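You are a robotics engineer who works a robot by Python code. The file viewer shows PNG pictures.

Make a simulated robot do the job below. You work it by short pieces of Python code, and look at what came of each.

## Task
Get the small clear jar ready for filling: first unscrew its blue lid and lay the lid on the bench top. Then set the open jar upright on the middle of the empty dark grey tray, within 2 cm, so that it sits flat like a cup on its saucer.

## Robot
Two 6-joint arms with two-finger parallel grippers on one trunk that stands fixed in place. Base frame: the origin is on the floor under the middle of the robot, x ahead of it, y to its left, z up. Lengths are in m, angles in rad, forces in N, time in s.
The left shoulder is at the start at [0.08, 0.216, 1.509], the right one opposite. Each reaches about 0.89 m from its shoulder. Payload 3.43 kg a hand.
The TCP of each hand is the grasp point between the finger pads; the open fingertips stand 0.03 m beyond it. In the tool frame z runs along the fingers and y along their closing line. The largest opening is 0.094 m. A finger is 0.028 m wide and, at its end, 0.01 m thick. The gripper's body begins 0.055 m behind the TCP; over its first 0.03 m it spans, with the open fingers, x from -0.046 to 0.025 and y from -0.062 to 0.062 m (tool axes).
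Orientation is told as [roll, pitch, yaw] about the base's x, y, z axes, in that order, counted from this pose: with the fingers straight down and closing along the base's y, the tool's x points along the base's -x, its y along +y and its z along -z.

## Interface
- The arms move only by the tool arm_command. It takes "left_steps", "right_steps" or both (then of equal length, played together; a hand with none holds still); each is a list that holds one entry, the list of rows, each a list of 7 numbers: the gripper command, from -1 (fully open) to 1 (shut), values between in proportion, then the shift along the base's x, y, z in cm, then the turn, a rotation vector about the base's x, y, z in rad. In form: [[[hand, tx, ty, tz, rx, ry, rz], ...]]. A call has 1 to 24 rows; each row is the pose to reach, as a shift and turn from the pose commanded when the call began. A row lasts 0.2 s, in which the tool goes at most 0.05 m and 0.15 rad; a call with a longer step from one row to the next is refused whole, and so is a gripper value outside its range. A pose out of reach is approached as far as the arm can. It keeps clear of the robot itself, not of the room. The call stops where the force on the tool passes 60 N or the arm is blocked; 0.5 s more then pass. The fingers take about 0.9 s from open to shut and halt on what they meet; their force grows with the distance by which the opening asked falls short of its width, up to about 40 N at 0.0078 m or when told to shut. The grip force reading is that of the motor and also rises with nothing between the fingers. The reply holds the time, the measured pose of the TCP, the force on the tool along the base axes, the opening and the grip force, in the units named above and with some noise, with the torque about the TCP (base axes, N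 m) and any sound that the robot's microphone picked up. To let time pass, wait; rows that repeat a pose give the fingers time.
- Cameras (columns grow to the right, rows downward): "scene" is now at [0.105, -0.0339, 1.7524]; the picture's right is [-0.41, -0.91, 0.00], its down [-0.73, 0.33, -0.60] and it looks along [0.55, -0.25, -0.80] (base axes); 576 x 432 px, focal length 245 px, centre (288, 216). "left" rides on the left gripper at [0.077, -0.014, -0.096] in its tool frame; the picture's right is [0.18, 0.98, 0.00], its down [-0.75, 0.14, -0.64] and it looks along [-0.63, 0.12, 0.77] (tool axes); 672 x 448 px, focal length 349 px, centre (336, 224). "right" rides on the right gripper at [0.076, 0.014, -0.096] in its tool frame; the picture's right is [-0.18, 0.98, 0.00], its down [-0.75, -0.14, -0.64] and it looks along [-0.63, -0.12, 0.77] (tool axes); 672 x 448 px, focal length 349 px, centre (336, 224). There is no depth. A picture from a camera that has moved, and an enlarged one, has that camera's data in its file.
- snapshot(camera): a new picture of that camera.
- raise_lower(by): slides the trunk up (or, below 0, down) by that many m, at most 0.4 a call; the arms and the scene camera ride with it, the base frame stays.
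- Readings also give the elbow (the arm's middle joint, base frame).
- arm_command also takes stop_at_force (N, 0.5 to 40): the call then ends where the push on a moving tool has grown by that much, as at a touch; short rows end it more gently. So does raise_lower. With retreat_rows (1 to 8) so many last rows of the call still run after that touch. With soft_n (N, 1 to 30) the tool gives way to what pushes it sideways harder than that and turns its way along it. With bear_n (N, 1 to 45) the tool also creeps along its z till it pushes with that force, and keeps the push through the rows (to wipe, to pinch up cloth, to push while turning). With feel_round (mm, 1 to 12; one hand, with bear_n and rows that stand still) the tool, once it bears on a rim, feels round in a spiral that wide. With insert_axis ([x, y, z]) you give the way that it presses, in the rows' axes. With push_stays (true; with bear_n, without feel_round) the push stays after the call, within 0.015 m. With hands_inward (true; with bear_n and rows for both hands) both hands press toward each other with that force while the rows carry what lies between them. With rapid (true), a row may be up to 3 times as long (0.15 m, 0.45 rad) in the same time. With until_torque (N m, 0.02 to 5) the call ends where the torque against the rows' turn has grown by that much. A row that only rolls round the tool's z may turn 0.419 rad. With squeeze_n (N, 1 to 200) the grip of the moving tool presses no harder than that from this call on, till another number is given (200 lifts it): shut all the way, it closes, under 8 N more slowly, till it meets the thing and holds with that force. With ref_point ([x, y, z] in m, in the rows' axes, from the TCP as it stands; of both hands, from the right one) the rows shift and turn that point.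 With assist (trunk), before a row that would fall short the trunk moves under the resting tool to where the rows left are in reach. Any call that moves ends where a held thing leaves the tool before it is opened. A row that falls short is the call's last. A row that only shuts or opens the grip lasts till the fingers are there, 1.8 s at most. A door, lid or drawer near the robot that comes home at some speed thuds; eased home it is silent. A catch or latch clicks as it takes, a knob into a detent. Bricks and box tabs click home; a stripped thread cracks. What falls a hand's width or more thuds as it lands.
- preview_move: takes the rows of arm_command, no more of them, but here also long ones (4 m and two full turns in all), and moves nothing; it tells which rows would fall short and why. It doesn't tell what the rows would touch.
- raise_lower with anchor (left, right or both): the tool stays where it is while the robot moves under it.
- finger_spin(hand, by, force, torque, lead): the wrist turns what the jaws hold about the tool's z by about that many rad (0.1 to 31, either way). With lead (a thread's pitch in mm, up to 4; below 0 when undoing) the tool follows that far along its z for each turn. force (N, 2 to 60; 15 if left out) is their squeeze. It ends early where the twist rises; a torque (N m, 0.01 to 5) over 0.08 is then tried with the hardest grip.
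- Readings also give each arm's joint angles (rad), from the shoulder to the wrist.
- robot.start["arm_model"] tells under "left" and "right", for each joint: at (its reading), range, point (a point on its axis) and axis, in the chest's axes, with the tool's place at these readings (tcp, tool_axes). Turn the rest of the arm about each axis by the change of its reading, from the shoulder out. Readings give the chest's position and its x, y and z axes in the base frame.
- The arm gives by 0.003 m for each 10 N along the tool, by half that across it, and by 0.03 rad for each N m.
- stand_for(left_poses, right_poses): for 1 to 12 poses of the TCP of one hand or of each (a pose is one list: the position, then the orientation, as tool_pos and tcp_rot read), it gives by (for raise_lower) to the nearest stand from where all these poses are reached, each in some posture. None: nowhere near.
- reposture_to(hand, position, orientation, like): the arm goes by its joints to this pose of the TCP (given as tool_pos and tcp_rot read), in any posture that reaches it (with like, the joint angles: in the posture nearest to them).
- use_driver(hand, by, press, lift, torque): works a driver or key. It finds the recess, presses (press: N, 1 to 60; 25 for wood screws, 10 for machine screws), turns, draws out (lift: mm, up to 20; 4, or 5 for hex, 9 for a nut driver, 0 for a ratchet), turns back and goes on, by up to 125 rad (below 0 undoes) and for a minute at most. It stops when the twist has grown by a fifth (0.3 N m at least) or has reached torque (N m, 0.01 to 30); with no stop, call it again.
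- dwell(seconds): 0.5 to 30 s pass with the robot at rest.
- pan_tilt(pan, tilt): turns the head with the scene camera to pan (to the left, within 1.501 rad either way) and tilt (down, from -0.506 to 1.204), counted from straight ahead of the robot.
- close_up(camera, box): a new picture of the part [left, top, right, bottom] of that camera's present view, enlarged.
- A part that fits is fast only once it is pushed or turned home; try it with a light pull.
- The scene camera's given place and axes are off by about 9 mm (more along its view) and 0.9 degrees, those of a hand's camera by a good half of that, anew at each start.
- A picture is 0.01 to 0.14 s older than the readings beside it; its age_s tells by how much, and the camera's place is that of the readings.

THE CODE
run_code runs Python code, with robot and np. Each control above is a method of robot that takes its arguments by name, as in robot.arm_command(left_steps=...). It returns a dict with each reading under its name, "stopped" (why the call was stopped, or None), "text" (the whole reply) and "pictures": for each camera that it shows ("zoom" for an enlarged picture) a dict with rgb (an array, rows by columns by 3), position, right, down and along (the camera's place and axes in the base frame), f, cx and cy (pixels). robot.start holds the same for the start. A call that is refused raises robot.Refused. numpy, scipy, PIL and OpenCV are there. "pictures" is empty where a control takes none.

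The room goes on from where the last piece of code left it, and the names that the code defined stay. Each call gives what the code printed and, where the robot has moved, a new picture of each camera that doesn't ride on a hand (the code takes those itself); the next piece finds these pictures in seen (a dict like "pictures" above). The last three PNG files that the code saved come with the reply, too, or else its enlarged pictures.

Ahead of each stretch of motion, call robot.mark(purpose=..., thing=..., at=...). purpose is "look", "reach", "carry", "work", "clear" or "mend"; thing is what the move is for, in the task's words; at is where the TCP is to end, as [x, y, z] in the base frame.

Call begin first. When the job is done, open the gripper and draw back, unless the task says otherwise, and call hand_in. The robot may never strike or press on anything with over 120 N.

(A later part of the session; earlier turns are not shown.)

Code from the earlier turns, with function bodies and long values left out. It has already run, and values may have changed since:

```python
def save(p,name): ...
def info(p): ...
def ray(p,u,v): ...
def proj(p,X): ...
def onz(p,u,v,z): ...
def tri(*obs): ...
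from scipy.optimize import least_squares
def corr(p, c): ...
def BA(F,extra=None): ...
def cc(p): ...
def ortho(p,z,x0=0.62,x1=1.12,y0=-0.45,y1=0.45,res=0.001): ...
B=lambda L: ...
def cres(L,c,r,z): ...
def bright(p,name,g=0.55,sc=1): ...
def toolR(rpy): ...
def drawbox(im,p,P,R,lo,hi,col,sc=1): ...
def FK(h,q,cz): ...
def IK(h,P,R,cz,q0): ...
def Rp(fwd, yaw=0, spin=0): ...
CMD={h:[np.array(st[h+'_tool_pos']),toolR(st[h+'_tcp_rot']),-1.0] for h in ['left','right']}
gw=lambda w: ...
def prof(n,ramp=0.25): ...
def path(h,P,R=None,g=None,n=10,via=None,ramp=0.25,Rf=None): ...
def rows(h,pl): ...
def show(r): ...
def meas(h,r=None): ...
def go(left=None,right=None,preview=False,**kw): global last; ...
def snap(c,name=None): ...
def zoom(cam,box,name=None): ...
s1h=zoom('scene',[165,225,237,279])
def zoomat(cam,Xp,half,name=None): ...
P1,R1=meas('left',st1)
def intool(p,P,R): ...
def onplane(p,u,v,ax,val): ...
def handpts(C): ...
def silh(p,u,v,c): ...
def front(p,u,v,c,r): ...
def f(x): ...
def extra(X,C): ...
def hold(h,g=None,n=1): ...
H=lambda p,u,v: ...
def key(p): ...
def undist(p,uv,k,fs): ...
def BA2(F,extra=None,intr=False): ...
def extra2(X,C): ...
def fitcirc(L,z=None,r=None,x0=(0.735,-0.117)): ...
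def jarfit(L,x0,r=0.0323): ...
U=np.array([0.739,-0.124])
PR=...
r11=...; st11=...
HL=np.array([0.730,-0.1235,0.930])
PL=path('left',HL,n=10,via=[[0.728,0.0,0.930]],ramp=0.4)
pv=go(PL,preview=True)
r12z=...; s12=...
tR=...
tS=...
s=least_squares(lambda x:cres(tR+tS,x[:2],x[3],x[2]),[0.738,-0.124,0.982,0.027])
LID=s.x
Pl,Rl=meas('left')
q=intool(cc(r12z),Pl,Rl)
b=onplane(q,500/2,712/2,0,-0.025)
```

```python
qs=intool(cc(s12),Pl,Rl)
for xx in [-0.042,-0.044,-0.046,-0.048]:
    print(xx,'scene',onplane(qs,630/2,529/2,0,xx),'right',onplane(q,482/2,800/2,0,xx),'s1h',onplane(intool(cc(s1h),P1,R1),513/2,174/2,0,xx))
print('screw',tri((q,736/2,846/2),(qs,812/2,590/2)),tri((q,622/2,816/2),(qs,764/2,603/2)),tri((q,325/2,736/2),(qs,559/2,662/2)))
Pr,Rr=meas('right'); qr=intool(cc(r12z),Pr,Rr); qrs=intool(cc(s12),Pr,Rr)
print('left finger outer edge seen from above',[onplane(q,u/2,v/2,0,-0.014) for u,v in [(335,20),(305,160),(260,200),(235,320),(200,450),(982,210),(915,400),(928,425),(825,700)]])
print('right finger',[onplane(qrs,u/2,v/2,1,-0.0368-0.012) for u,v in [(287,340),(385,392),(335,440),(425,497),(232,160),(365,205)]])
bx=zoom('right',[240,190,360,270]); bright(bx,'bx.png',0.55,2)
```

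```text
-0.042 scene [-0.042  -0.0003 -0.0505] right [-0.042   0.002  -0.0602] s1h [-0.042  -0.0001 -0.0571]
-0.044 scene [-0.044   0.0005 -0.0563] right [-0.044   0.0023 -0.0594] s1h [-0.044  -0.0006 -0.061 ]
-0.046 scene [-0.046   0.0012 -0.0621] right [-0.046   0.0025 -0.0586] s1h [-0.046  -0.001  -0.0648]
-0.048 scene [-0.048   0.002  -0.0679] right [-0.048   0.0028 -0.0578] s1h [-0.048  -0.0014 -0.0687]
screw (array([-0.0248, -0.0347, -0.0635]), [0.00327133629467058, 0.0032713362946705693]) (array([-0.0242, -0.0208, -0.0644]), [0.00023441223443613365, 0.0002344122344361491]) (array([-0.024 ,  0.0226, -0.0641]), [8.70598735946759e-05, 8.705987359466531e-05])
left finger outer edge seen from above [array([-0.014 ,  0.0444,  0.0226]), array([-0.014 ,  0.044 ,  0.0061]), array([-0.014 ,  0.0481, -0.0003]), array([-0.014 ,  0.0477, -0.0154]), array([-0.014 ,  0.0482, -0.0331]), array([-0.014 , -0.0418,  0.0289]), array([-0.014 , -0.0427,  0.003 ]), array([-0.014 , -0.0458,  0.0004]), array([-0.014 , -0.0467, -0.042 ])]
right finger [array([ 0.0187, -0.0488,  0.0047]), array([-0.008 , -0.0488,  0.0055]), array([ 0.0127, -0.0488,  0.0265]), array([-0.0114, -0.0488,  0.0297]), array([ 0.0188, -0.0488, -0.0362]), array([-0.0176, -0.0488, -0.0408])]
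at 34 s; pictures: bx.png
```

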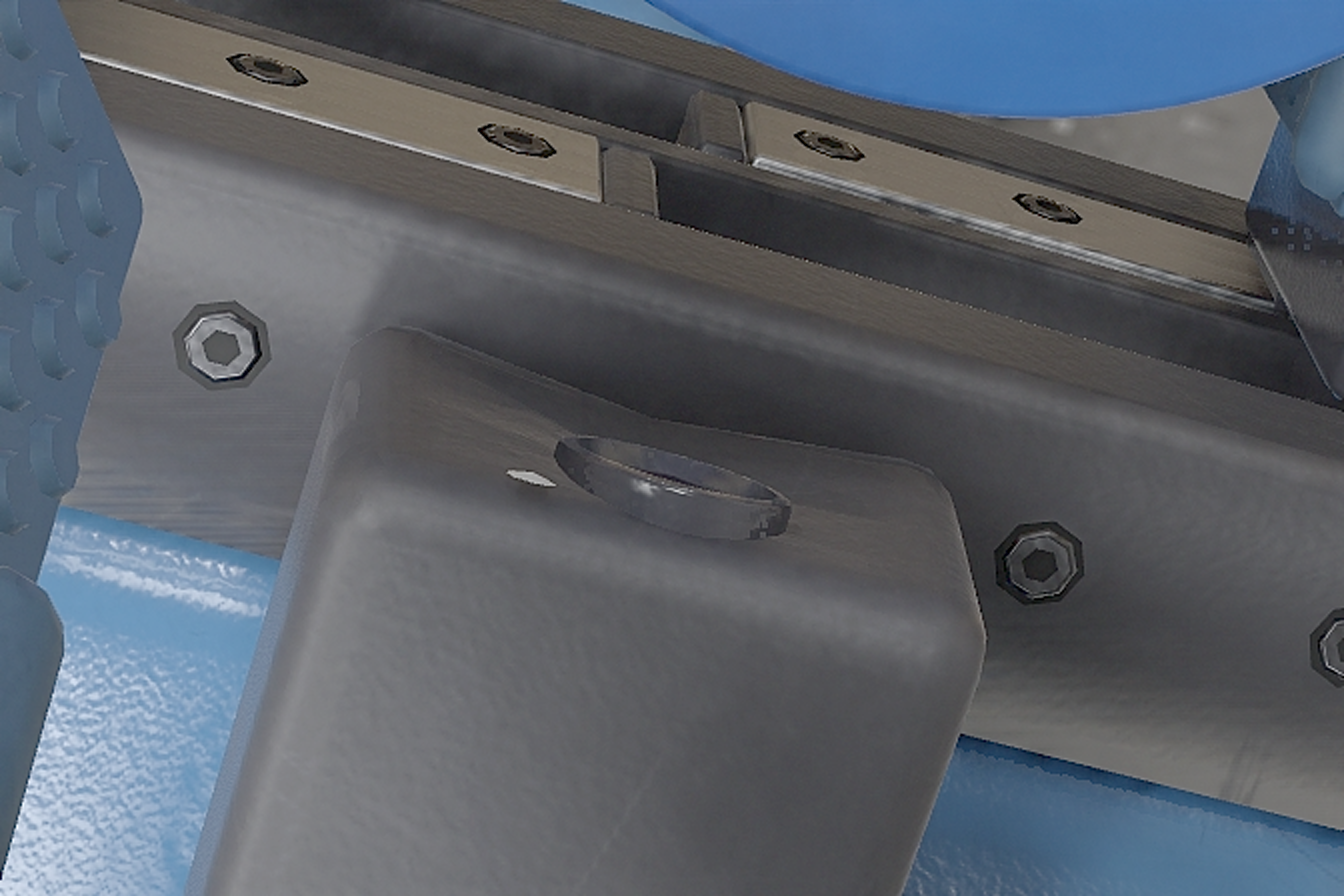

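```python
robot.mark(purpose='reach',thing='blue lid',at=[0.7375,-0.1243,0.999])
r=go(right=path('right',[0.7375,-0.1247,0.9975],n=4,ramp=0.35)); st13=r
r13z=zoom('right',[180,70,510,290]); bright(r13z,'r13z.png',0.7,2); s13=zoomat('scene',[U[0],U[1],0.98],40); bright(s13,'s13.png',0.7,2)
```

```text
t 34.8 stopped None chest [0.0019, -0.0006, 1.2196]
left tool_pos=[0.7297, -0.124, 0.9272] tcp_rot=[0.005, -1.219, -0.001] contact_force=[0.0, 0.1, -0.4] ft_torque=[-0.03, 0.0, -0.01] width=0.0649 grip_force=40.3 joint angles=[-0.639, 0.663, 0.0, 1.152, -0.826, -0.867, 0.862]
right tool_pos=[0.7361, -0.1237, 0.9978] tcp_rot=[0.001, -0.002, -2.598] contact_force=[-0.1, 0.6, 0.4] ft_torque=[0.0, 0.01, 0.02] width=0.0736 grip_force=0.0 joint angles=[-0.14, 1.211, 0.0, 0.717, -0.002, -1.929, 2.737]
  > right joints allow a turn about the tool's z of: [0.175, -5.76]
at 35 s; pictures: scene, r13z.png, s13.png
```

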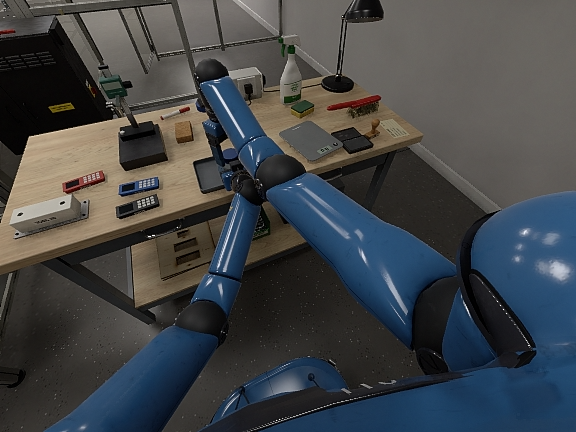

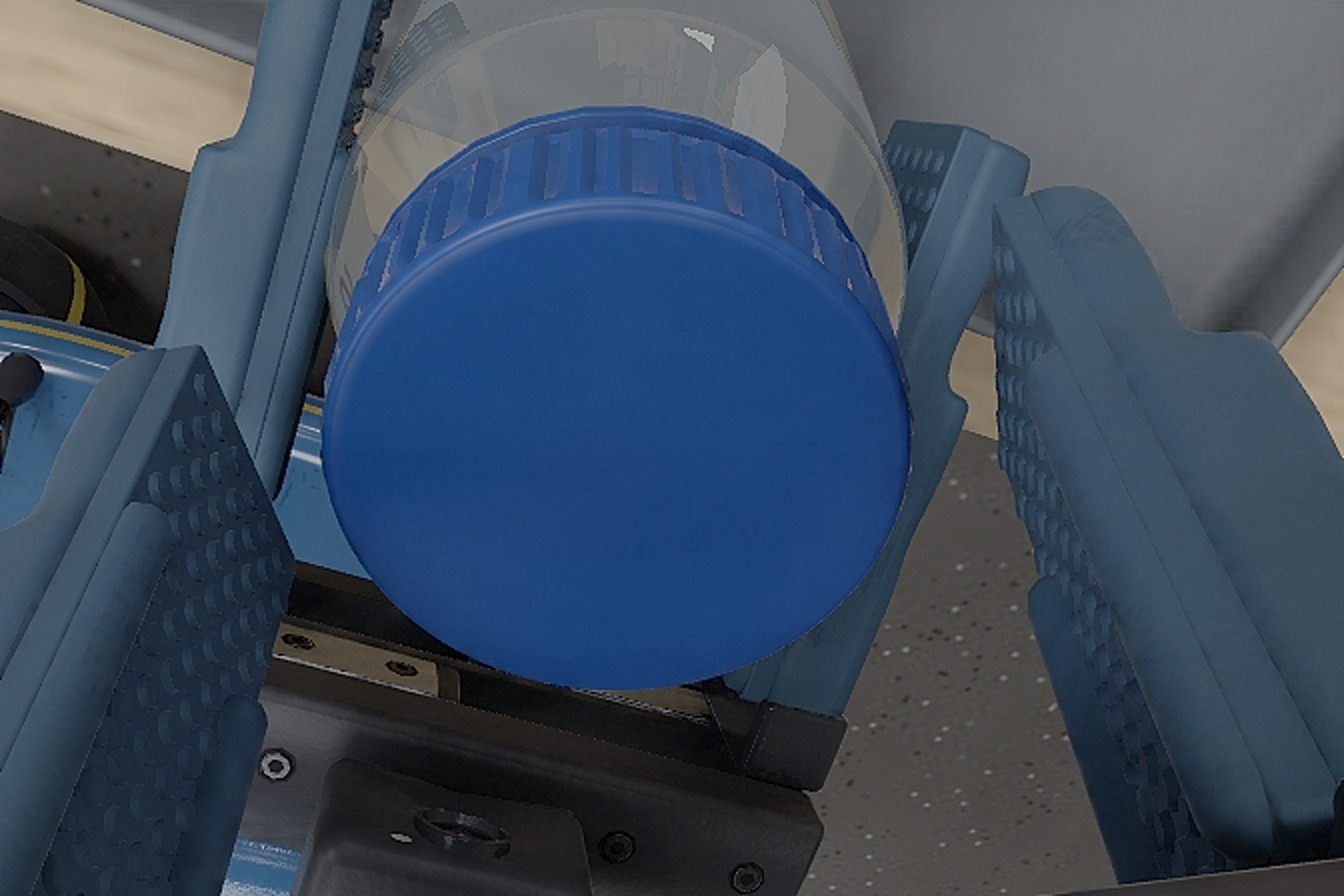

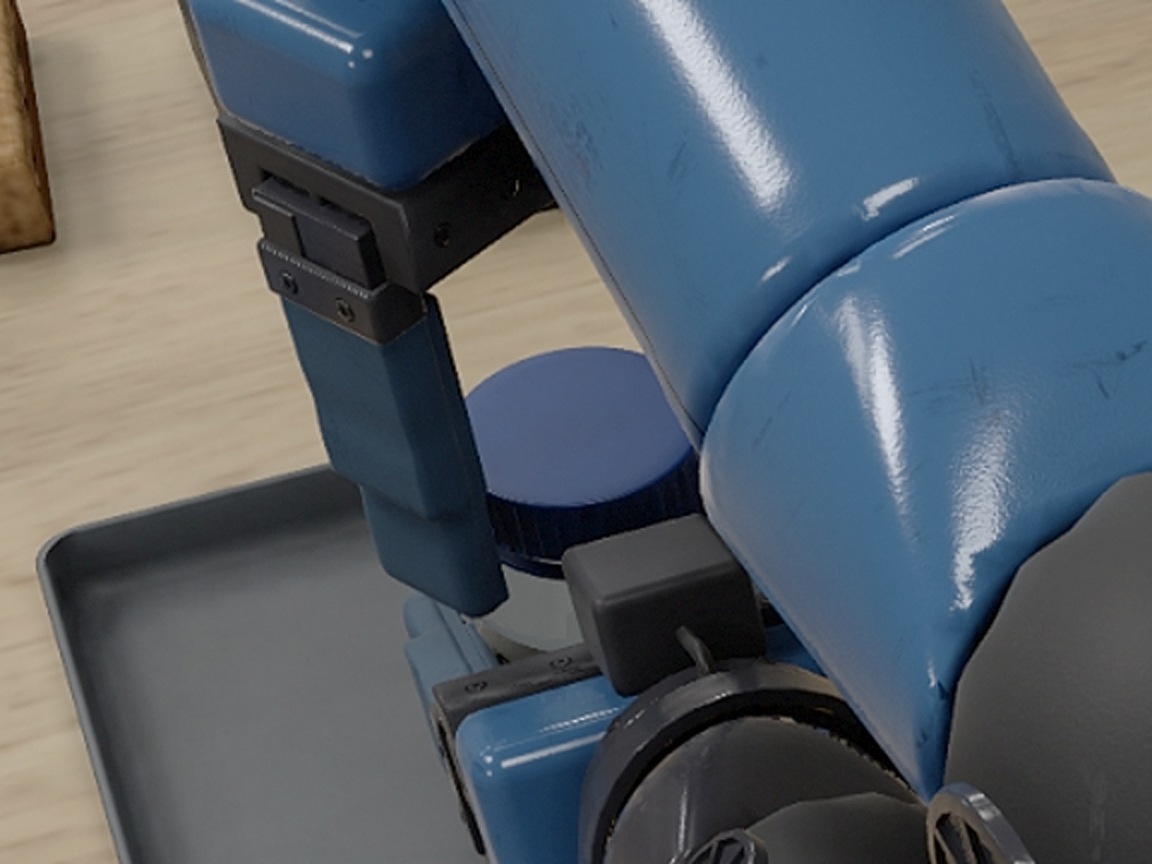

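```python
t13=[H(r13z,*a) for a in [(324,430),(352,325),(450,235),(615,195),(760,225),(862,310),(908,430),(885,545),(790,645),(630,690),(470,657),(360,555)]]
print(fitcirc(t13,z=0.9815),fitcirc(t13,r=0.027))
robot.mark(purpose='reach',thing='blue lid',at=[0.7372,-0.124,0.998])
r=go(right=path('right',CMD['right'][0]+[0.001,-0.0003,0],g=1.0,n=1,ramp=0)*4); st14=r
r14z=zoom('right',[180,70,510,290],'r14z.png'); l14=snap('left','l14.png')
```

```text
(array([ 0.7369, -0.1239,  0.0271]), np.float64(0.0002082919573129012)) (array([ 0.7372, -0.1238,  0.9819]), np.float64(0.00020762756556887317))
t 36.2 stopped None chest [0.002, -0.0006, 1.2196]
left tool_pos=[0.7299, -0.1242, 0.9269] tcp_rot=[0.014, -1.217, -0.01] contact_force=[1.7, -0.7, -2.4] ft_torque=[0.11, 0.04, -0.03] width=0.0649 grip_force=39.9 joint angles=[-0.639, 0.665, 0.0, 1.148, -0.826, -0.869, 0.86]
right tool_pos=[0.7376, -0.1247, 0.9987] tcp_rot=[-0.004, -0.001, -2.595] contact_force=[-0.5, 1.2, 0.6] ft_torque=[-0.01, 0.06, 0.0] width=0.0532 grip_force=40.0 joint angles=[-0.138, 1.223, 0.0, 0.695, 0.003, -1.92, 2.735]
  > right joints allow a turn about the tool's z of: [0.175, -5.76]
at 36 s; pictures: scene, r14z.png, l14.png
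```

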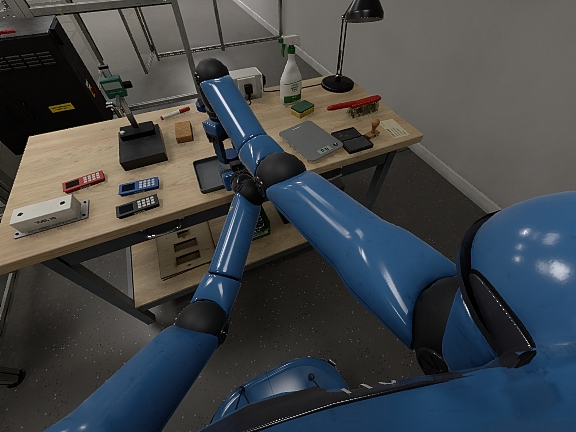

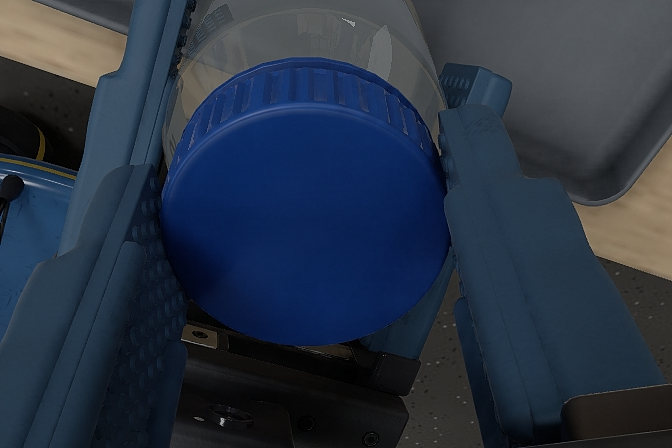

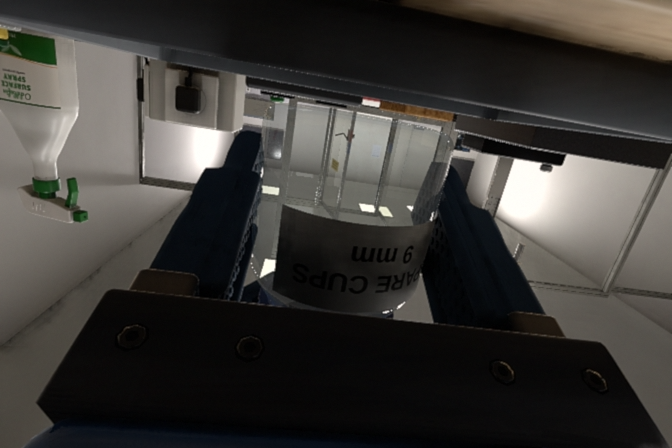

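```python
SP=-2.6
def turn(by,n,dz=0,ramp=0.25,dxy=(0,0),**kw):
    global SP
    a=SP; r=go(right=path('right',CMD['right'][0]+[*dxy,dz],n=n,ramp=ramp,Rf=lambda s:Rp(0,0,a+by*s)),**kw); SP=a+by
    return r
robot.mark(purpose='work',thing='blue lid',at=[0.7375,-0.1245,1.002])
r=turn(0.5,5,dz=0.0002)
r15z=zoom('right',[180,70,510,290],'r15z.png'); l15=snap('left','l15.png')
```

```text
t 37.5 stopped None chest [0.002, -0.0005, 1.2196]
left tool_pos=[0.7298, -0.1242, 0.9268] tcp_rot=[0.018, -1.216, -0.012] contact_force=[1.4, -1.5, -1.2] ft_torque=[0.14, 0.06, 0.08] width=0.0649 grip_force=39.9 joint angles=[-0.641, 0.667, 0.0, 1.147, -0.831, -0.871, 0.862]
right tool_pos=[0.7372, -0.1244, 0.999] tcp_rot=[-0.005, 0.001, -2.108] contact_force=[-1.2, 1.6, 0.8] ft_torque=[-0.06, 0.01, -0.04] width=0.0532 grip_force=40.2 joint angles=[-0.136, 1.22, 0.0, 0.702, 0.005, -1.923, 2.244]
  > right joints allow a turn about the tool's z of: [0.698, -5.236]
at 38 s; pictures: scene, r15z.png, l15.png
```

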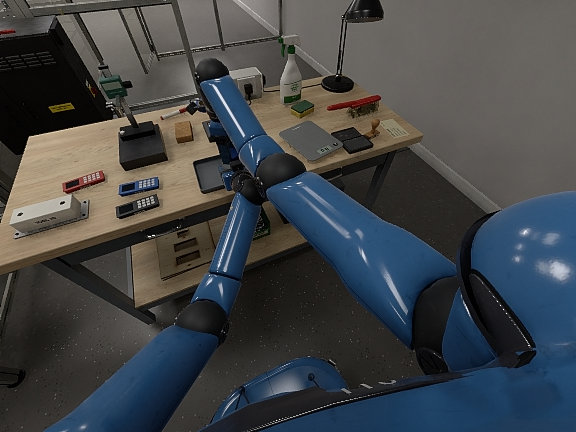

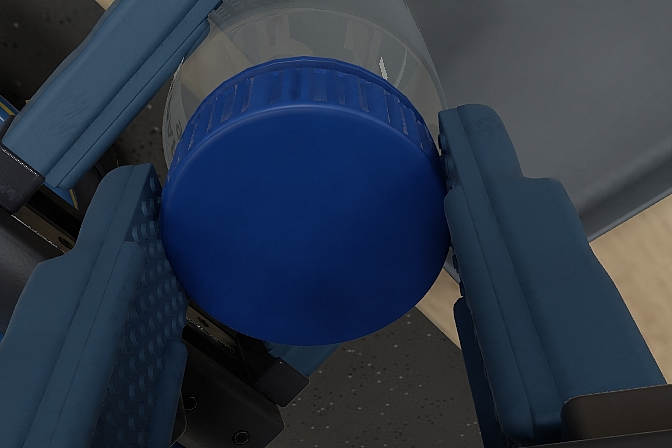

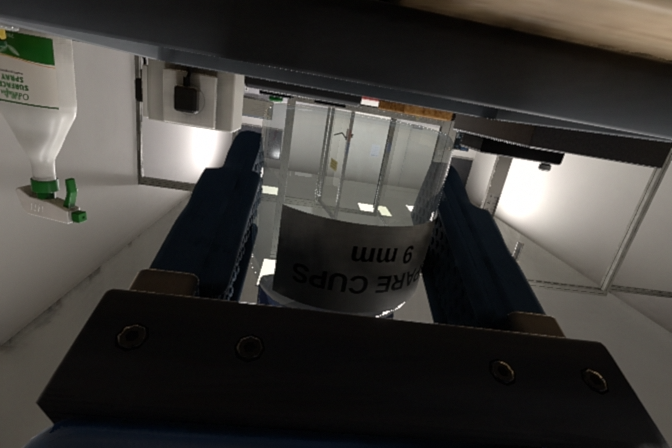

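```python
try:
    r=turn(2.5,12,dz=0.0014,until_torque=0.5)
except robot.Refused as e:
    print('refused',e); r=turn(2.5,20,dz=0.0014,ramp=0.1,until_torque=0.5)
r16z=zoom('right',[180,70,510,290],'r16z.png'); l16=snap('left','l16.png'); s16=zoomat('scene',[U[0],U[1],0.98],40); bright(s16,'s16.png',0.7,1)
```

```text
t 40.4 stopped None chest [0.002, -0.0004, 1.2196]
left tool_pos=[0.7306, -0.1244, 0.9268] tcp_rot=[-0.001, -1.214, 0.004] contact_force=[3.0, 0.8, -2.0] ft_torque=[-0.01, 0.13, 0.01] width=0.0649 grip_force=39.7 joint angles=[-0.639, 0.667, 0.0, 1.148, -0.824, -0.871, 0.862]
right tool_pos=[0.7368, -0.1243, 1.0004] tcp_rot=[0.001, 0.004, 0.402] contact_force=[-3.0, 0.3, 1.1] ft_torque=[-0.01, 0.05, 0.0] width=0.0532 grip_force=40.4 joint angles=[-0.138, 1.22, 0.0, 0.705, 0.002, -1.93, -0.264]
  > right joints allow a turn about the tool's z of: [3.142, -2.618]
at 40 s; pictures: scene, r16z.png, l16.png, s16.png
```

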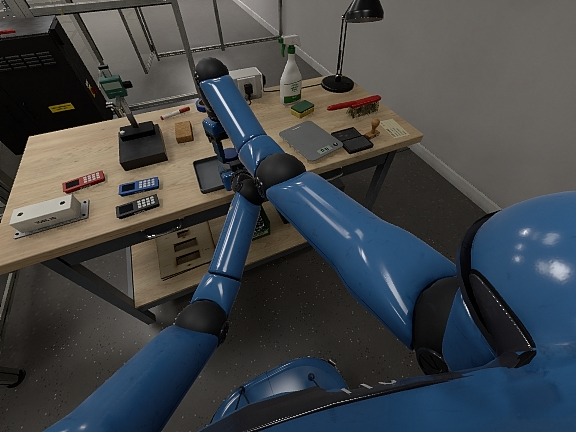

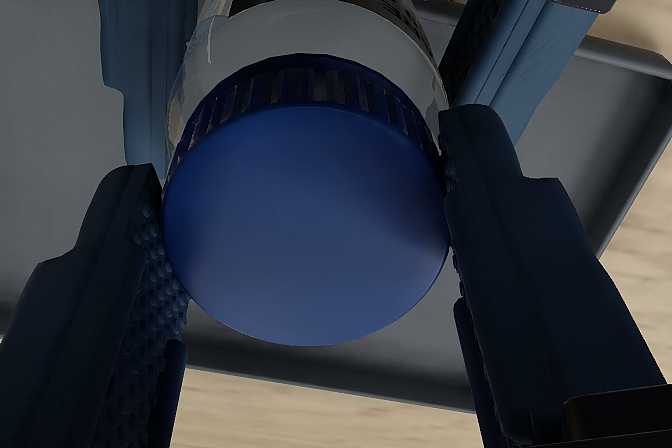

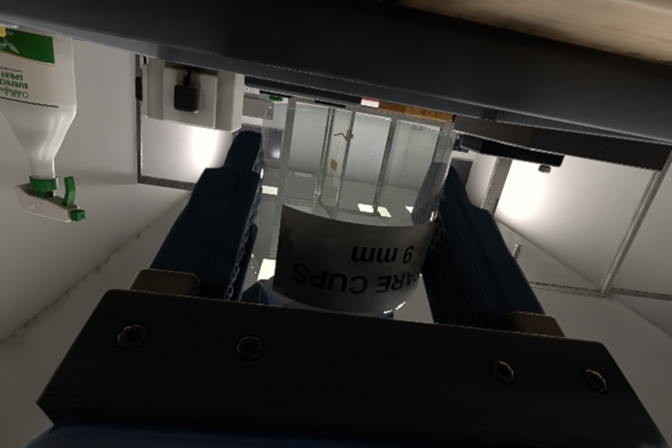

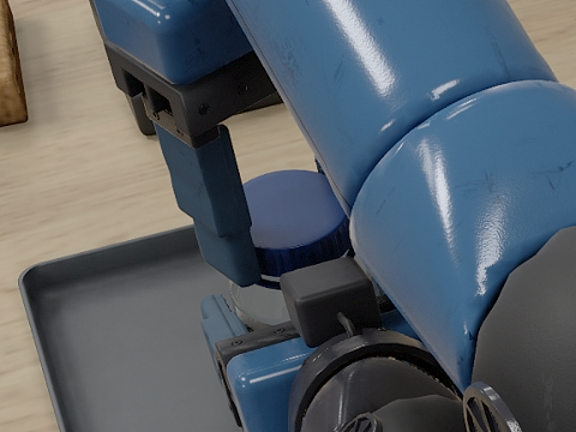

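```python
try:
    r=turn(2.62,12,dz=0.0045,dxy=(-0.0005,0),until_torque=0.5)
except robot.Refused as e:
    print('refused',e); r=turn(2.62,21,dz=0.0045,ramp=0.1,dxy=(-0.0005,0),until_torque=0.5)
r17z=zoom('right',[180,70,510,290],'r17z.png'); l17=snap('left','l17.png'); s17=zoomat('scene',[U[0],U[1],0.98],40); bright(s17,'s17.png',0.7,2)
```

```text
t 43.2 stopped None chest [0.002, -0.0006, 1.2196]
left tool_pos=[0.7298, -0.1244, 0.9273] tcp_rot=[0.002, -1.219, -0.002] contact_force=[1.2, 0.4, -1.2] ft_torque=[0.01, 0.0, -0.02] width=0.0649 grip_force=39.8 joint angles=[-0.641, 0.663, 0.0, 1.152, -0.826, -0.869, 0.862]
right tool_pos=[0.7376, -0.1239, 1.0051] tcp_rot=[0.0, 0.0, 3.023] contact_force=[0.0, -0.4, 1.1] ft_torque=[0.02, 0.02, 0.01] width=0.0532 grip_force=40.1 joint angles=[-0.138, 1.225, 0.0, 0.71, 0.0, -1.936, -2.883]
  > right joints allow a turn about the tool's z of: [5.76, 0.0]
at 43 s; pictures: scene, r17z.png, l17.png, s17.png
```

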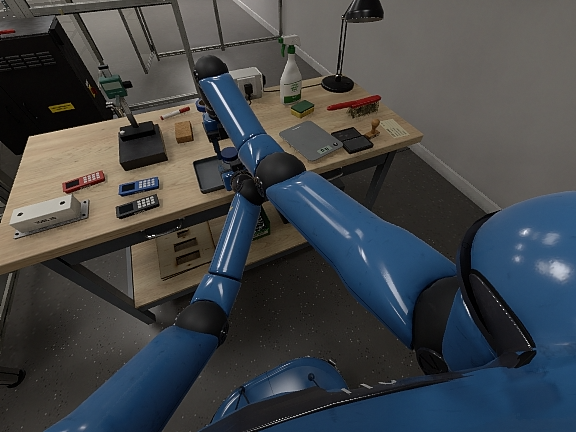

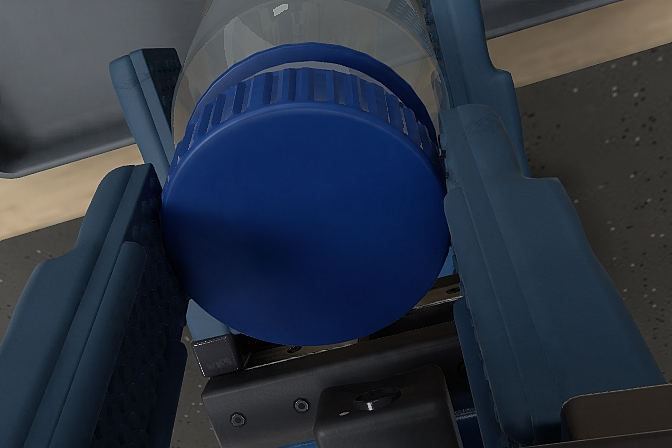

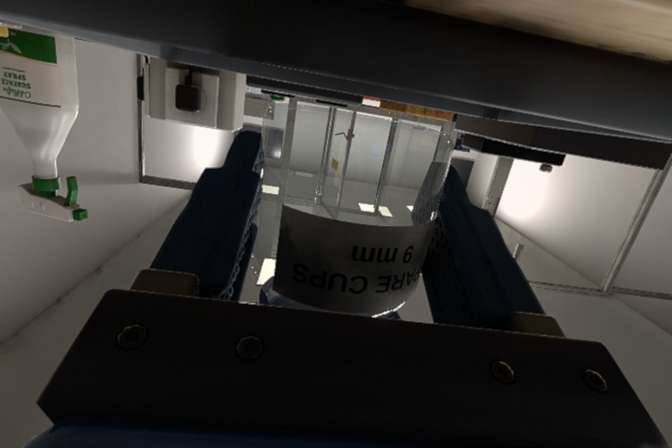

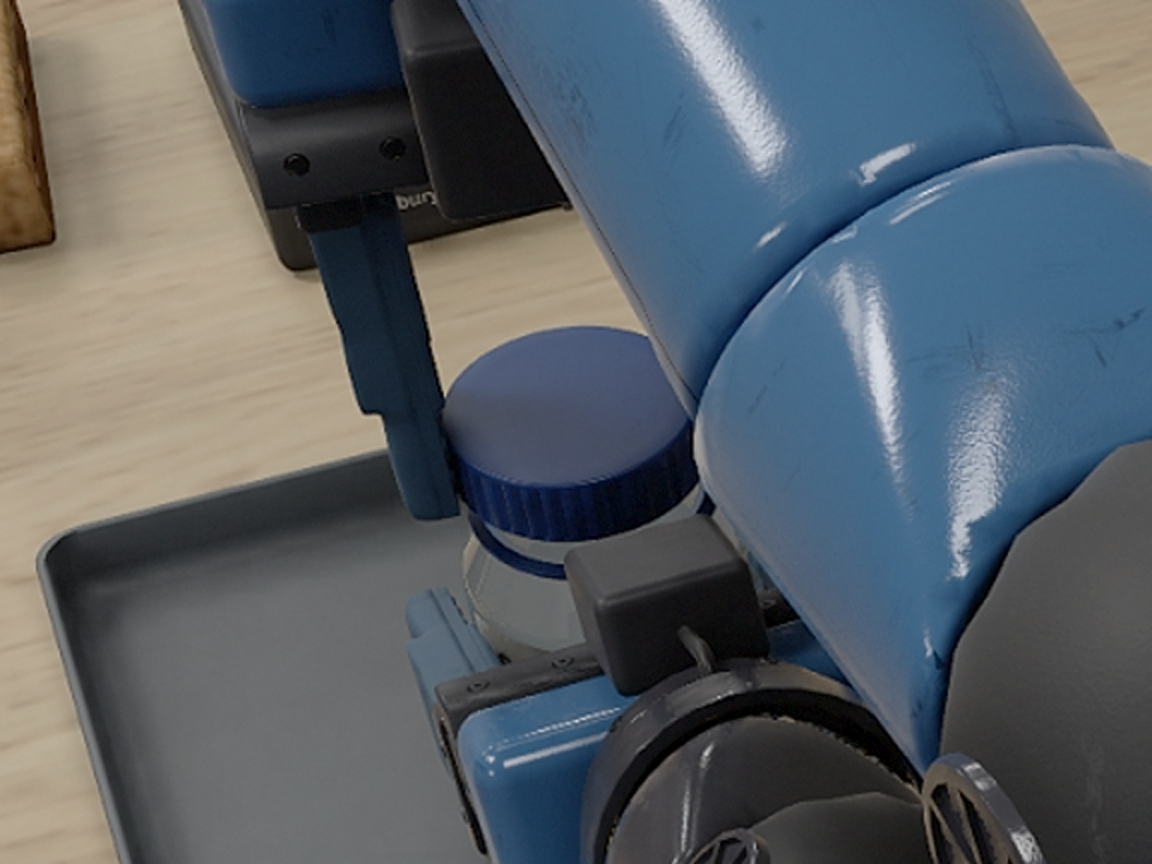

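```python
robot.mark(purpose='carry',thing='blue lid',at=[0.744,-0.31,0.89])
r=go(right=path('right',CMD['right'][0]+[0,0,0.021],n=5,ramp=0),stop_at_force=5)
r18z=zoom('right',[180,40,510,260],'r18z.png'); l18=snap('left','l18.png'); s18=zoomat('scene',[U[0],U[1],0.98],40); bright(s18,'s18.png',0.7,2)
```

```text
t 44.6 stopped None chest [0.0019, -0.0006, 1.2196]
left tool_pos=[0.7297, -0.1245, 0.9273] tcp_rot=[0.004, -1.219, -0.002] contact_force=[-0.6, -1.1, -0.1] ft_torque=[0.01, 0.03, -0.01] width=0.0649 grip_force=40.1 joint angles=[-0.641, 0.663, 0.0, 1.152, -0.826, -0.869, 0.862]
right tool_pos=[0.7366, -0.1249, 1.0247] tcp_rot=[0.0, 0.0, 3.021] contact_force=[0.3, 0.3, 0.2] ft_torque=[0.05, 0.0, -0.01] width=0.0532 grip_force=39.6 joint angles=[-0.138, 1.25, 0.0, 0.721, 0.0, -1.97, -2.882]
  > right joints allow a turn about the tool's z of: [5.76, 0.0]
at 45 s; pictures: scene, r18z.png, l18.png, s18.png
```

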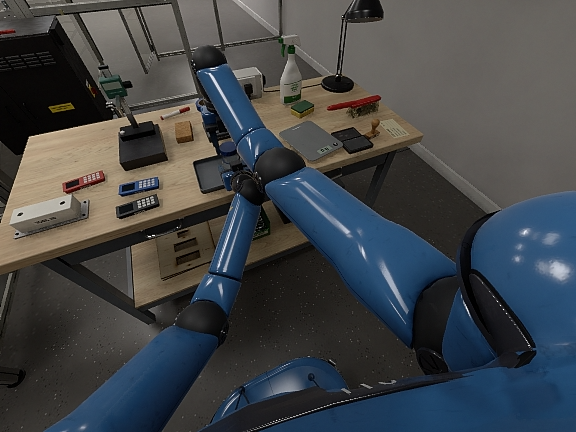

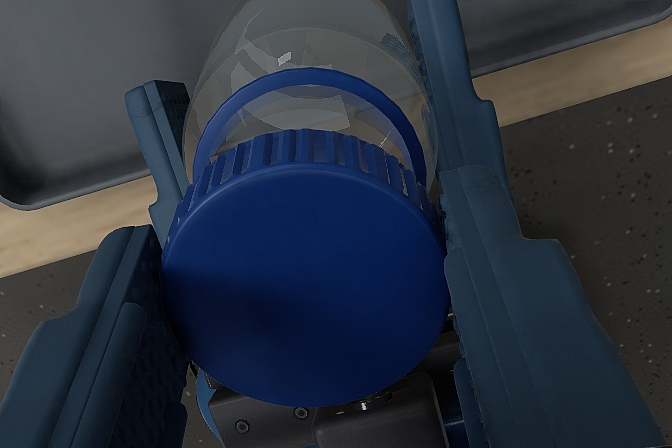

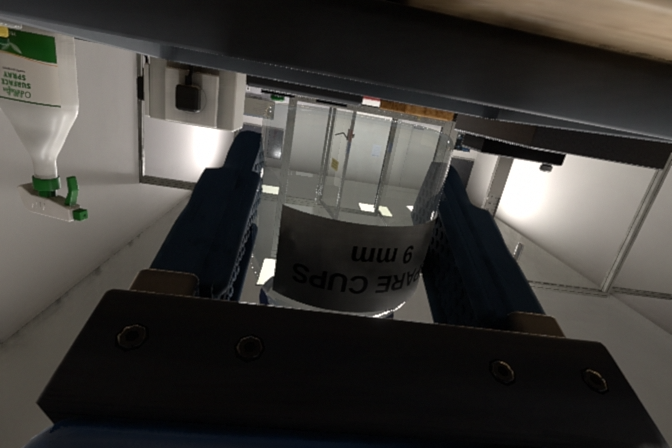

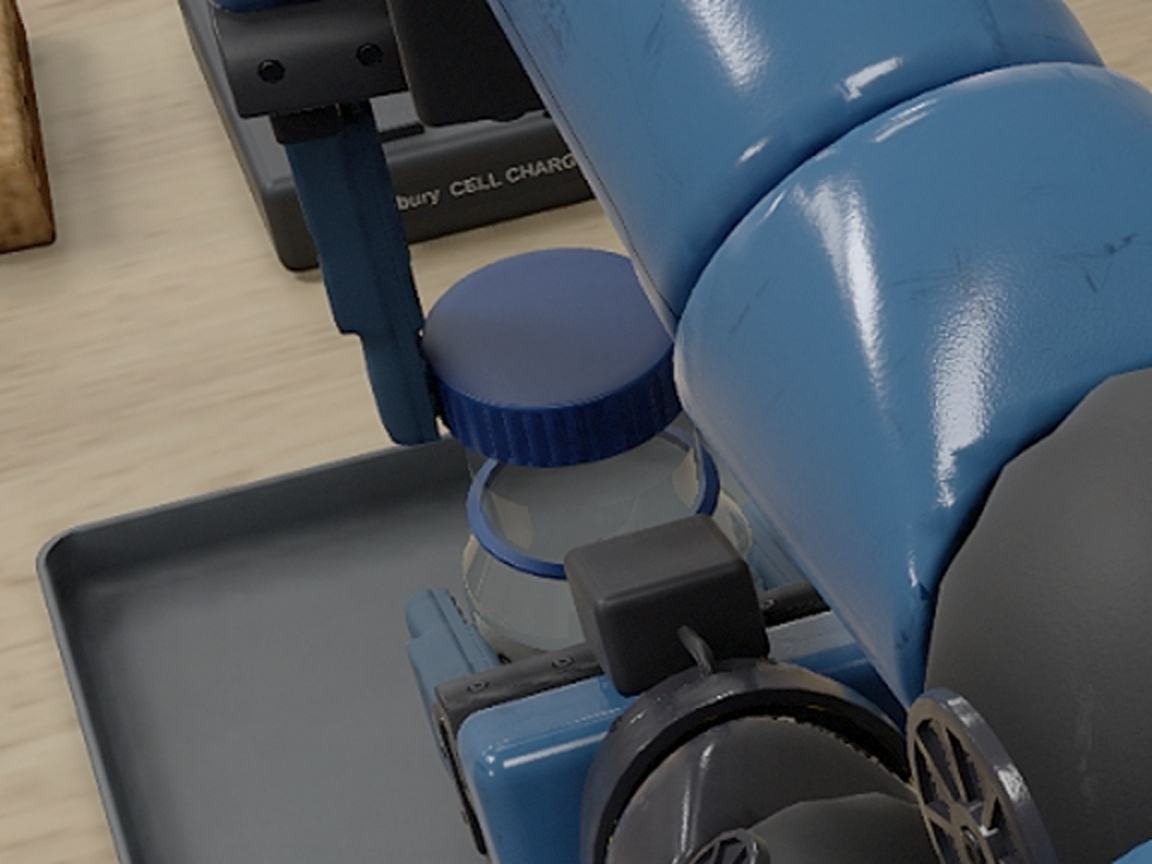

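```python
LP=np.array([0.741,-0.314,0.8915])
robot.mark(purpose='carry',thing='blue lid',at=LP.tolist())
PR=path('right',LP+[0,0,0.007],Rp(0,0,2.72),n=12,via=[[0.745,-0.25,1.03],[0.742,-0.314,1.0]],ramp=0.35)
pv=go(right=PR+[(LP-[0,0,0.006],PR[-1][1],1.0)],preview=True)
if 'every row' in pv['text']:
    r=go(right=PR)
    if not r['stopped'] and r['right_width']>0.05:
        r=go(right=path('right',LP-[0,0,0.005],n=6,ramp=0),stop_at_force=2.5)
    r19=snap('right','r19.png'); s19=zoomat('scene',LP,70,'s19.png')
```

```text
every row is in reach
t 47.4 stopped None chest [0.002, -0.0007, 1.2196]
left tool_pos=[0.7298, -0.1245, 0.9273] tcp_rot=[0.004, -1.219, -0.002] contact_force=[0.6, -1.0, -0.4] ft_torque=[0.01, 0.03, 0.0] width=0.0649 grip_force=39.7 joint angles=[-0.641, 0.663, 0.0, 1.152, -0.826, -0.869, 0.862]
right tool_pos=[0.7412, -0.3135, 0.9017] tcp_rot=[0.002, -0.002, 2.725] contact_force=[-1.0, -1.0, -0.4] ft_torque=[-0.01, 0.01, 0.0] width=0.0532 grip_force=40.2 joint angles=[0.147, 1.171, 0.0, 0.497, -0.002, -1.67, -2.873]
  > right joints allow a turn about the tool's z of: [5.76, 0.0]
t 49.2 stopped stopped in row 6 (right hand): the force on the tool changed by as much as was asked; the commanded pose now lies on the row's line, as far along as the tool got chest [0.0018, -0.0006, 1.2196]
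left tool_pos=[0.7297, -0.1243, 0.9273] tcp_rot=[0.004, -1.219, -0.002] contact_force=[-0.5, -0.5, -0.8] ft_torque=[-0.01, 0.0, 0.02] width=0.0649 grip_force=39.4 joint angles=[-0.641, 0.663, 0.0, 1.152, -0.826, -0.869, 0.862]
right tool_pos=[0.7422, -0.3146, 0.891] tcp_rot=[0.002, -0.002, 2.725] contact_force=[0.3, -0.2, 0.8] ft_torque=[0.04, 0.0, -0.04] width=0.0532 grip_force=39.8 joint angles=[0.147, 1.183, 0.0, 0.44, -0.002, -1.623, -2.873]
  > right joints allow a turn about the tool's z of: [5.76, 0.0]
  > stopped in row 6 (right hand): the force on the tool changed by as much as was asked; the commanded pose now lies on the row's line, as far along as the tool got
at 49 s; pictures: scene, r19.png, s19.png
```

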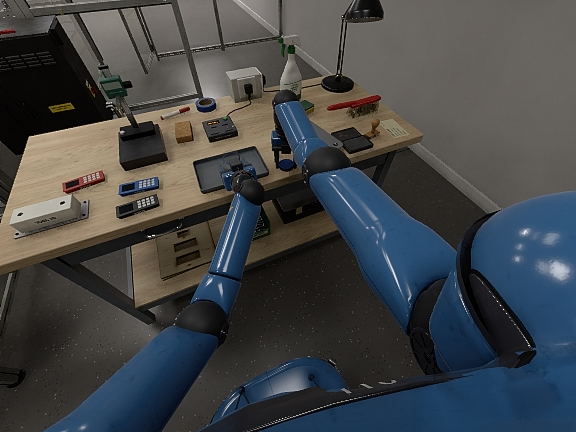

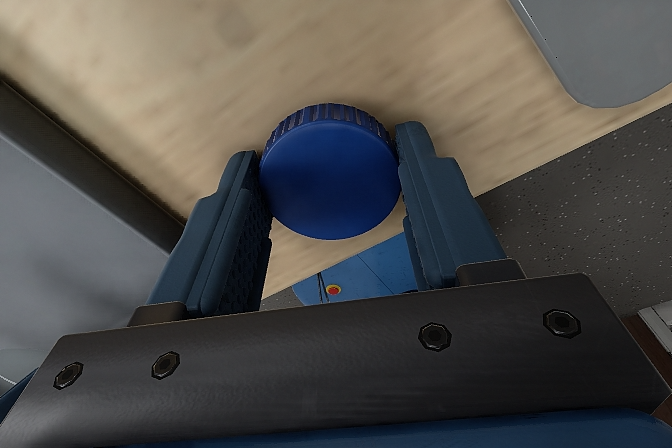

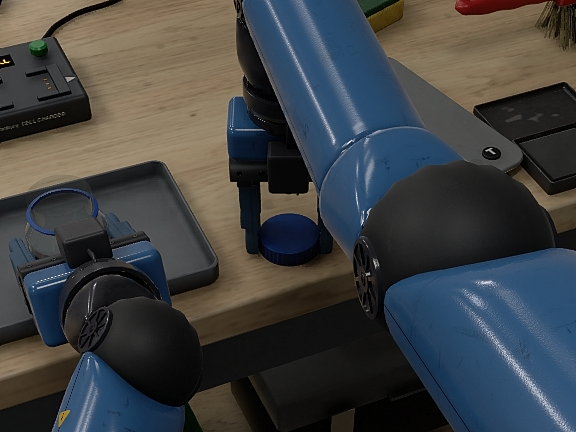

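```python
E=[0.728,-0.35,1.0]
robot.mark(purpose='clear',thing='blue lid',at=E)
P0=CMD['right'][0]
PR=hold('right',gw(0.076),3)+path('right',E,g=gw(0.076),n=7,via=[P0+[0,0,0.075]],ramp=0.35)
PR=PR[:7]+[(a,b,-1.0) for a,b,_ in PR[7:]]
pv=go(right=PR,preview=True)
if 'every row' in pv['text']:
    r=go(right=PR)
    r20=snap('right','r20.png'); s20=zoom('scene',[184,122,304,212]); bright(s20,'s20.png',0.7,2)
```

```text
every row is in reach
t 52.0 stopped None chest [0.002, -0.0007, 1.2196]
left tool_pos=[0.7298, -0.1245, 0.9273] tcp_rot=[0.004, -1.219, -0.002] contact_force=[-0.2, 0.5, -0.2] ft_torque=[-0.02, 0.03, -0.01] width=0.0649 grip_force=39.3 joint angles=[-0.641, 0.663, 0.0, 1.152, -0.826, -0.869, 0.862]
right tool_pos=[0.7248, -0.348, 1.0011] tcp_rot=[0.0, 0.0, 2.725] contact_force=[-0.3, 0.0, -0.7] ft_torque=[-0.02, -0.01, 0.0] width=0.0937 grip_force=0.1 joint angles=[0.202, 1.194, 0.0, 0.761, 0.0, -1.955, -2.927]
  > right joints allow a turn about the tool's z of: [5.934, 0.0]
at 52 s; pictures: scene, r20.png, s20.png
```

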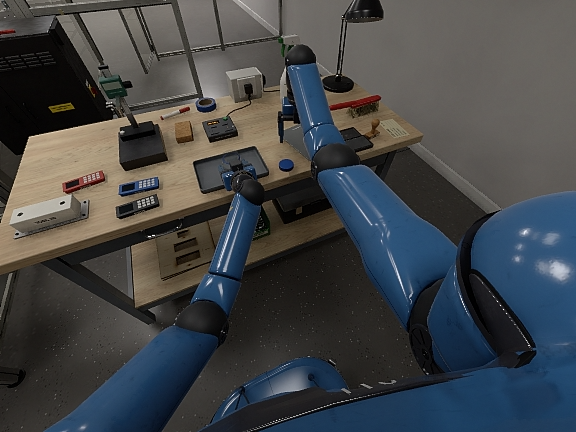

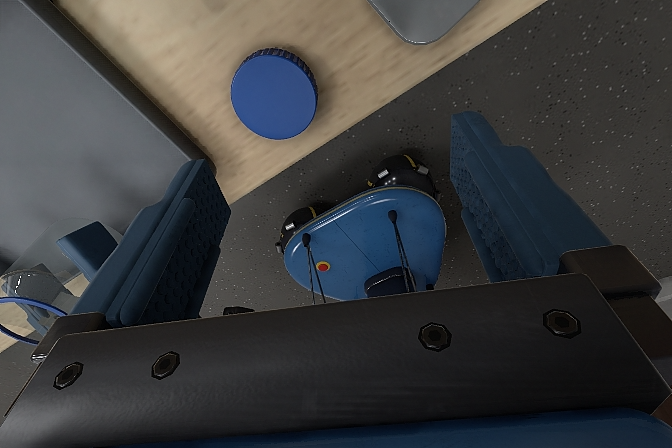

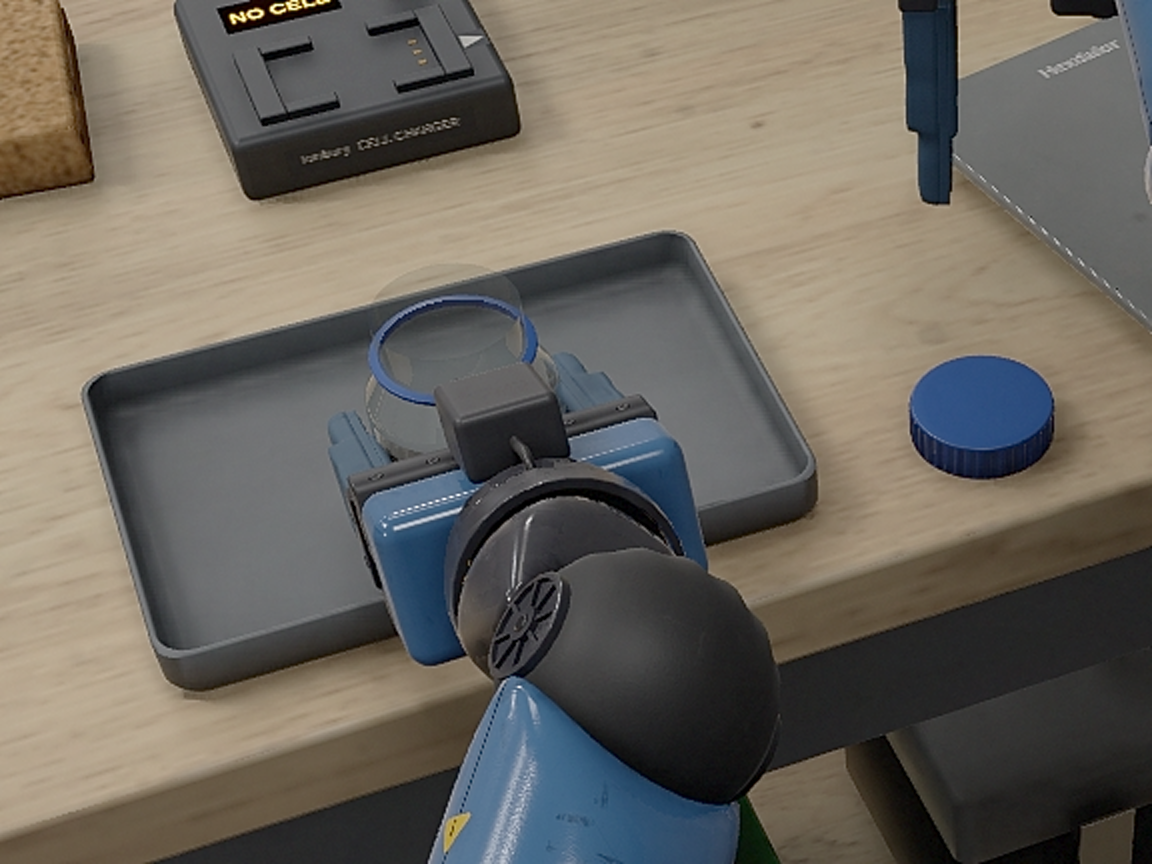

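```python
def line(a,b,z=0.88):
    A=onz(cc(s20),a[0]/2,a[1]/2,z);Bq=onz(cc(s20),b[0]/2,b[1]/2,z); return np.cross([*A[:2],1],[*Bq[:2],1])
Ls=[line((88,405),(155,635)),line((120,369),(650,234)),line((700,253),(808,450)),line((785,484),(205,652))]
cs=np.array([(lambda p:p[:2]/p[2])(np.cross(Ls[i],Ls[(i+1)%4])) for i in range(4)]); TC=cs.mean(0); print(cs,TC)
print('bench edge',onz(cc(r11),90,50,0.857),onz(cc(r11),400,153,0.857),onz(cc(r20),260,182,0.857))
ring=[H(s20,*a) for a in [(369,358),(385,325),(420,303),(465,295),(510,304),(537,338),(425,405),(385,388)]]
print('ring',fitcirc(ring,z=0.963))
Pl,Rl=meas('left',st11)
print('camera housing corners',[onplane(cc(r11),u,v,1,Pl[1]-0.026)-Pl for u,v in [(88,140),(100,163),(76,178),(72,135)]])
```

```text
[[ 0.8809 -0.0072]
 [ 0.8776 -0.2451]
 [ 0.7204 -0.2415]
 [ 0.7224 -0.0047]] [ 0.8003 -0.1246]
bench edge [0.6899 0.0397 0.857 ] [ 0.6917 -0.2002  0.857 ] [ 0.6931 -0.2542  0.857 ]
ring (array([ 0.7366, -0.1249,  0.0274]), np.float64(0.0003021197306199391))
camera housing corners [array([-0.1215, -0.026 , -0.0449]), array([-0.1506, -0.026 , -0.0586]), array([-0.1432, -0.026 , -0.0251]), array([-0.108 , -0.026 , -0.0269])]
at 52 s; pictures: none, as the robot has not moved
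```

```python
JP=np.array([TC[0]-0.008,TC[1]+0.0008,0.899])
robot.mark(purpose='carry',thing='open jar',at=JP.tolist())
PL=path('left',JP+[0,0,0.009],n=7,via=[[0.785,JP[1],0.932]],ramp=0.35)
pv=go(left=PL+[(JP-[0,0,0.006],PL[-1][1],1.0)],preview=True)
if 'every row' in pv['text']:
    r=go(left=PL)
    if not r['stopped'] and r['left_width']>0.063 and np.linalg.norm(r['left_contact_force'])<3:
        r=go(left=path('left',JP-[0,0,0.006],n=7,ramp=0),stop_at_force=3)
    l21=snap('left','l21.png'); r21=snap('right','r21.png'); s21=zoom('scene',[184,122,304,212]); bright(s21,'s21.png',0.7,2)
```

```text
every row is in reach
t 53.9 stopped None chest [0.002, -0.0006, 1.2196]
left tool_pos=[0.7929, -0.1252, 0.9058] tcp_rot=[0.002, -1.219, -0.002] contact_force=[0.7, 0.5, -0.5] ft_torque=[0.01, -0.02, 0.04] width=0.0649 grip_force=39.9 joint angles=[-0.581, 0.89, 0.0, 0.66, -1.005, -0.658, 1.115]
right tool_pos=[0.7249, -0.3478, 1.0008] tcp_rot=[0.002, 0.0, 2.725] contact_force=[-0.7, 0.2, 0.2] ft_torque=[0.04, 0.0, -0.05] width=0.0937 grip_force=0.0 joint angles=[0.202, 1.194, 0.0, 0.759, -0.002, -1.953, -2.927]
  > left joints allow a turn about the tool's z of: [4.014, -1.92]
t 55.4 stopped stopped in row 5 (left hand): the force on the tool changed by as much as was asked; the commanded pose now lies on the row's line, as far along as the tool got chest [0.0018, -0.0006, 1.2196]
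left tool_pos=[0.7925, -0.1249, 0.8998] tcp_rot=[0.003, -1.219, -0.002] contact_force=[0.2, -0.7, 1.3] ft_torque=[0.01, -0.02, -0.01] width=0.0649 grip_force=40.2 joint angles=[-0.581, 0.899, 0.0, 0.623, -1.037, -0.642, 1.155]
right tool_pos=[0.7247, -0.3478, 1.0009] tcp_rot=[0.002, 0.0, 2.725] contact_force=[0.2, -0.4, 0.0] ft_torque=[0.0, -0.03, -0.02] width=0.0937 grip_force=0.1 joint angles=[0.202, 1.194, 0.0, 0.759, -0.002, -1.953, -2.927]
  > left joints allow a turn about the tool's z of: [4.189, -1.745]
  > stopped in row 5 (left hand): the force on the tool changed by as much as was asked; the commanded pose now lies on the row's line, as far along as the tool got
at 55 s; pictures: scene, l21.png, r21.png, s21.png
```

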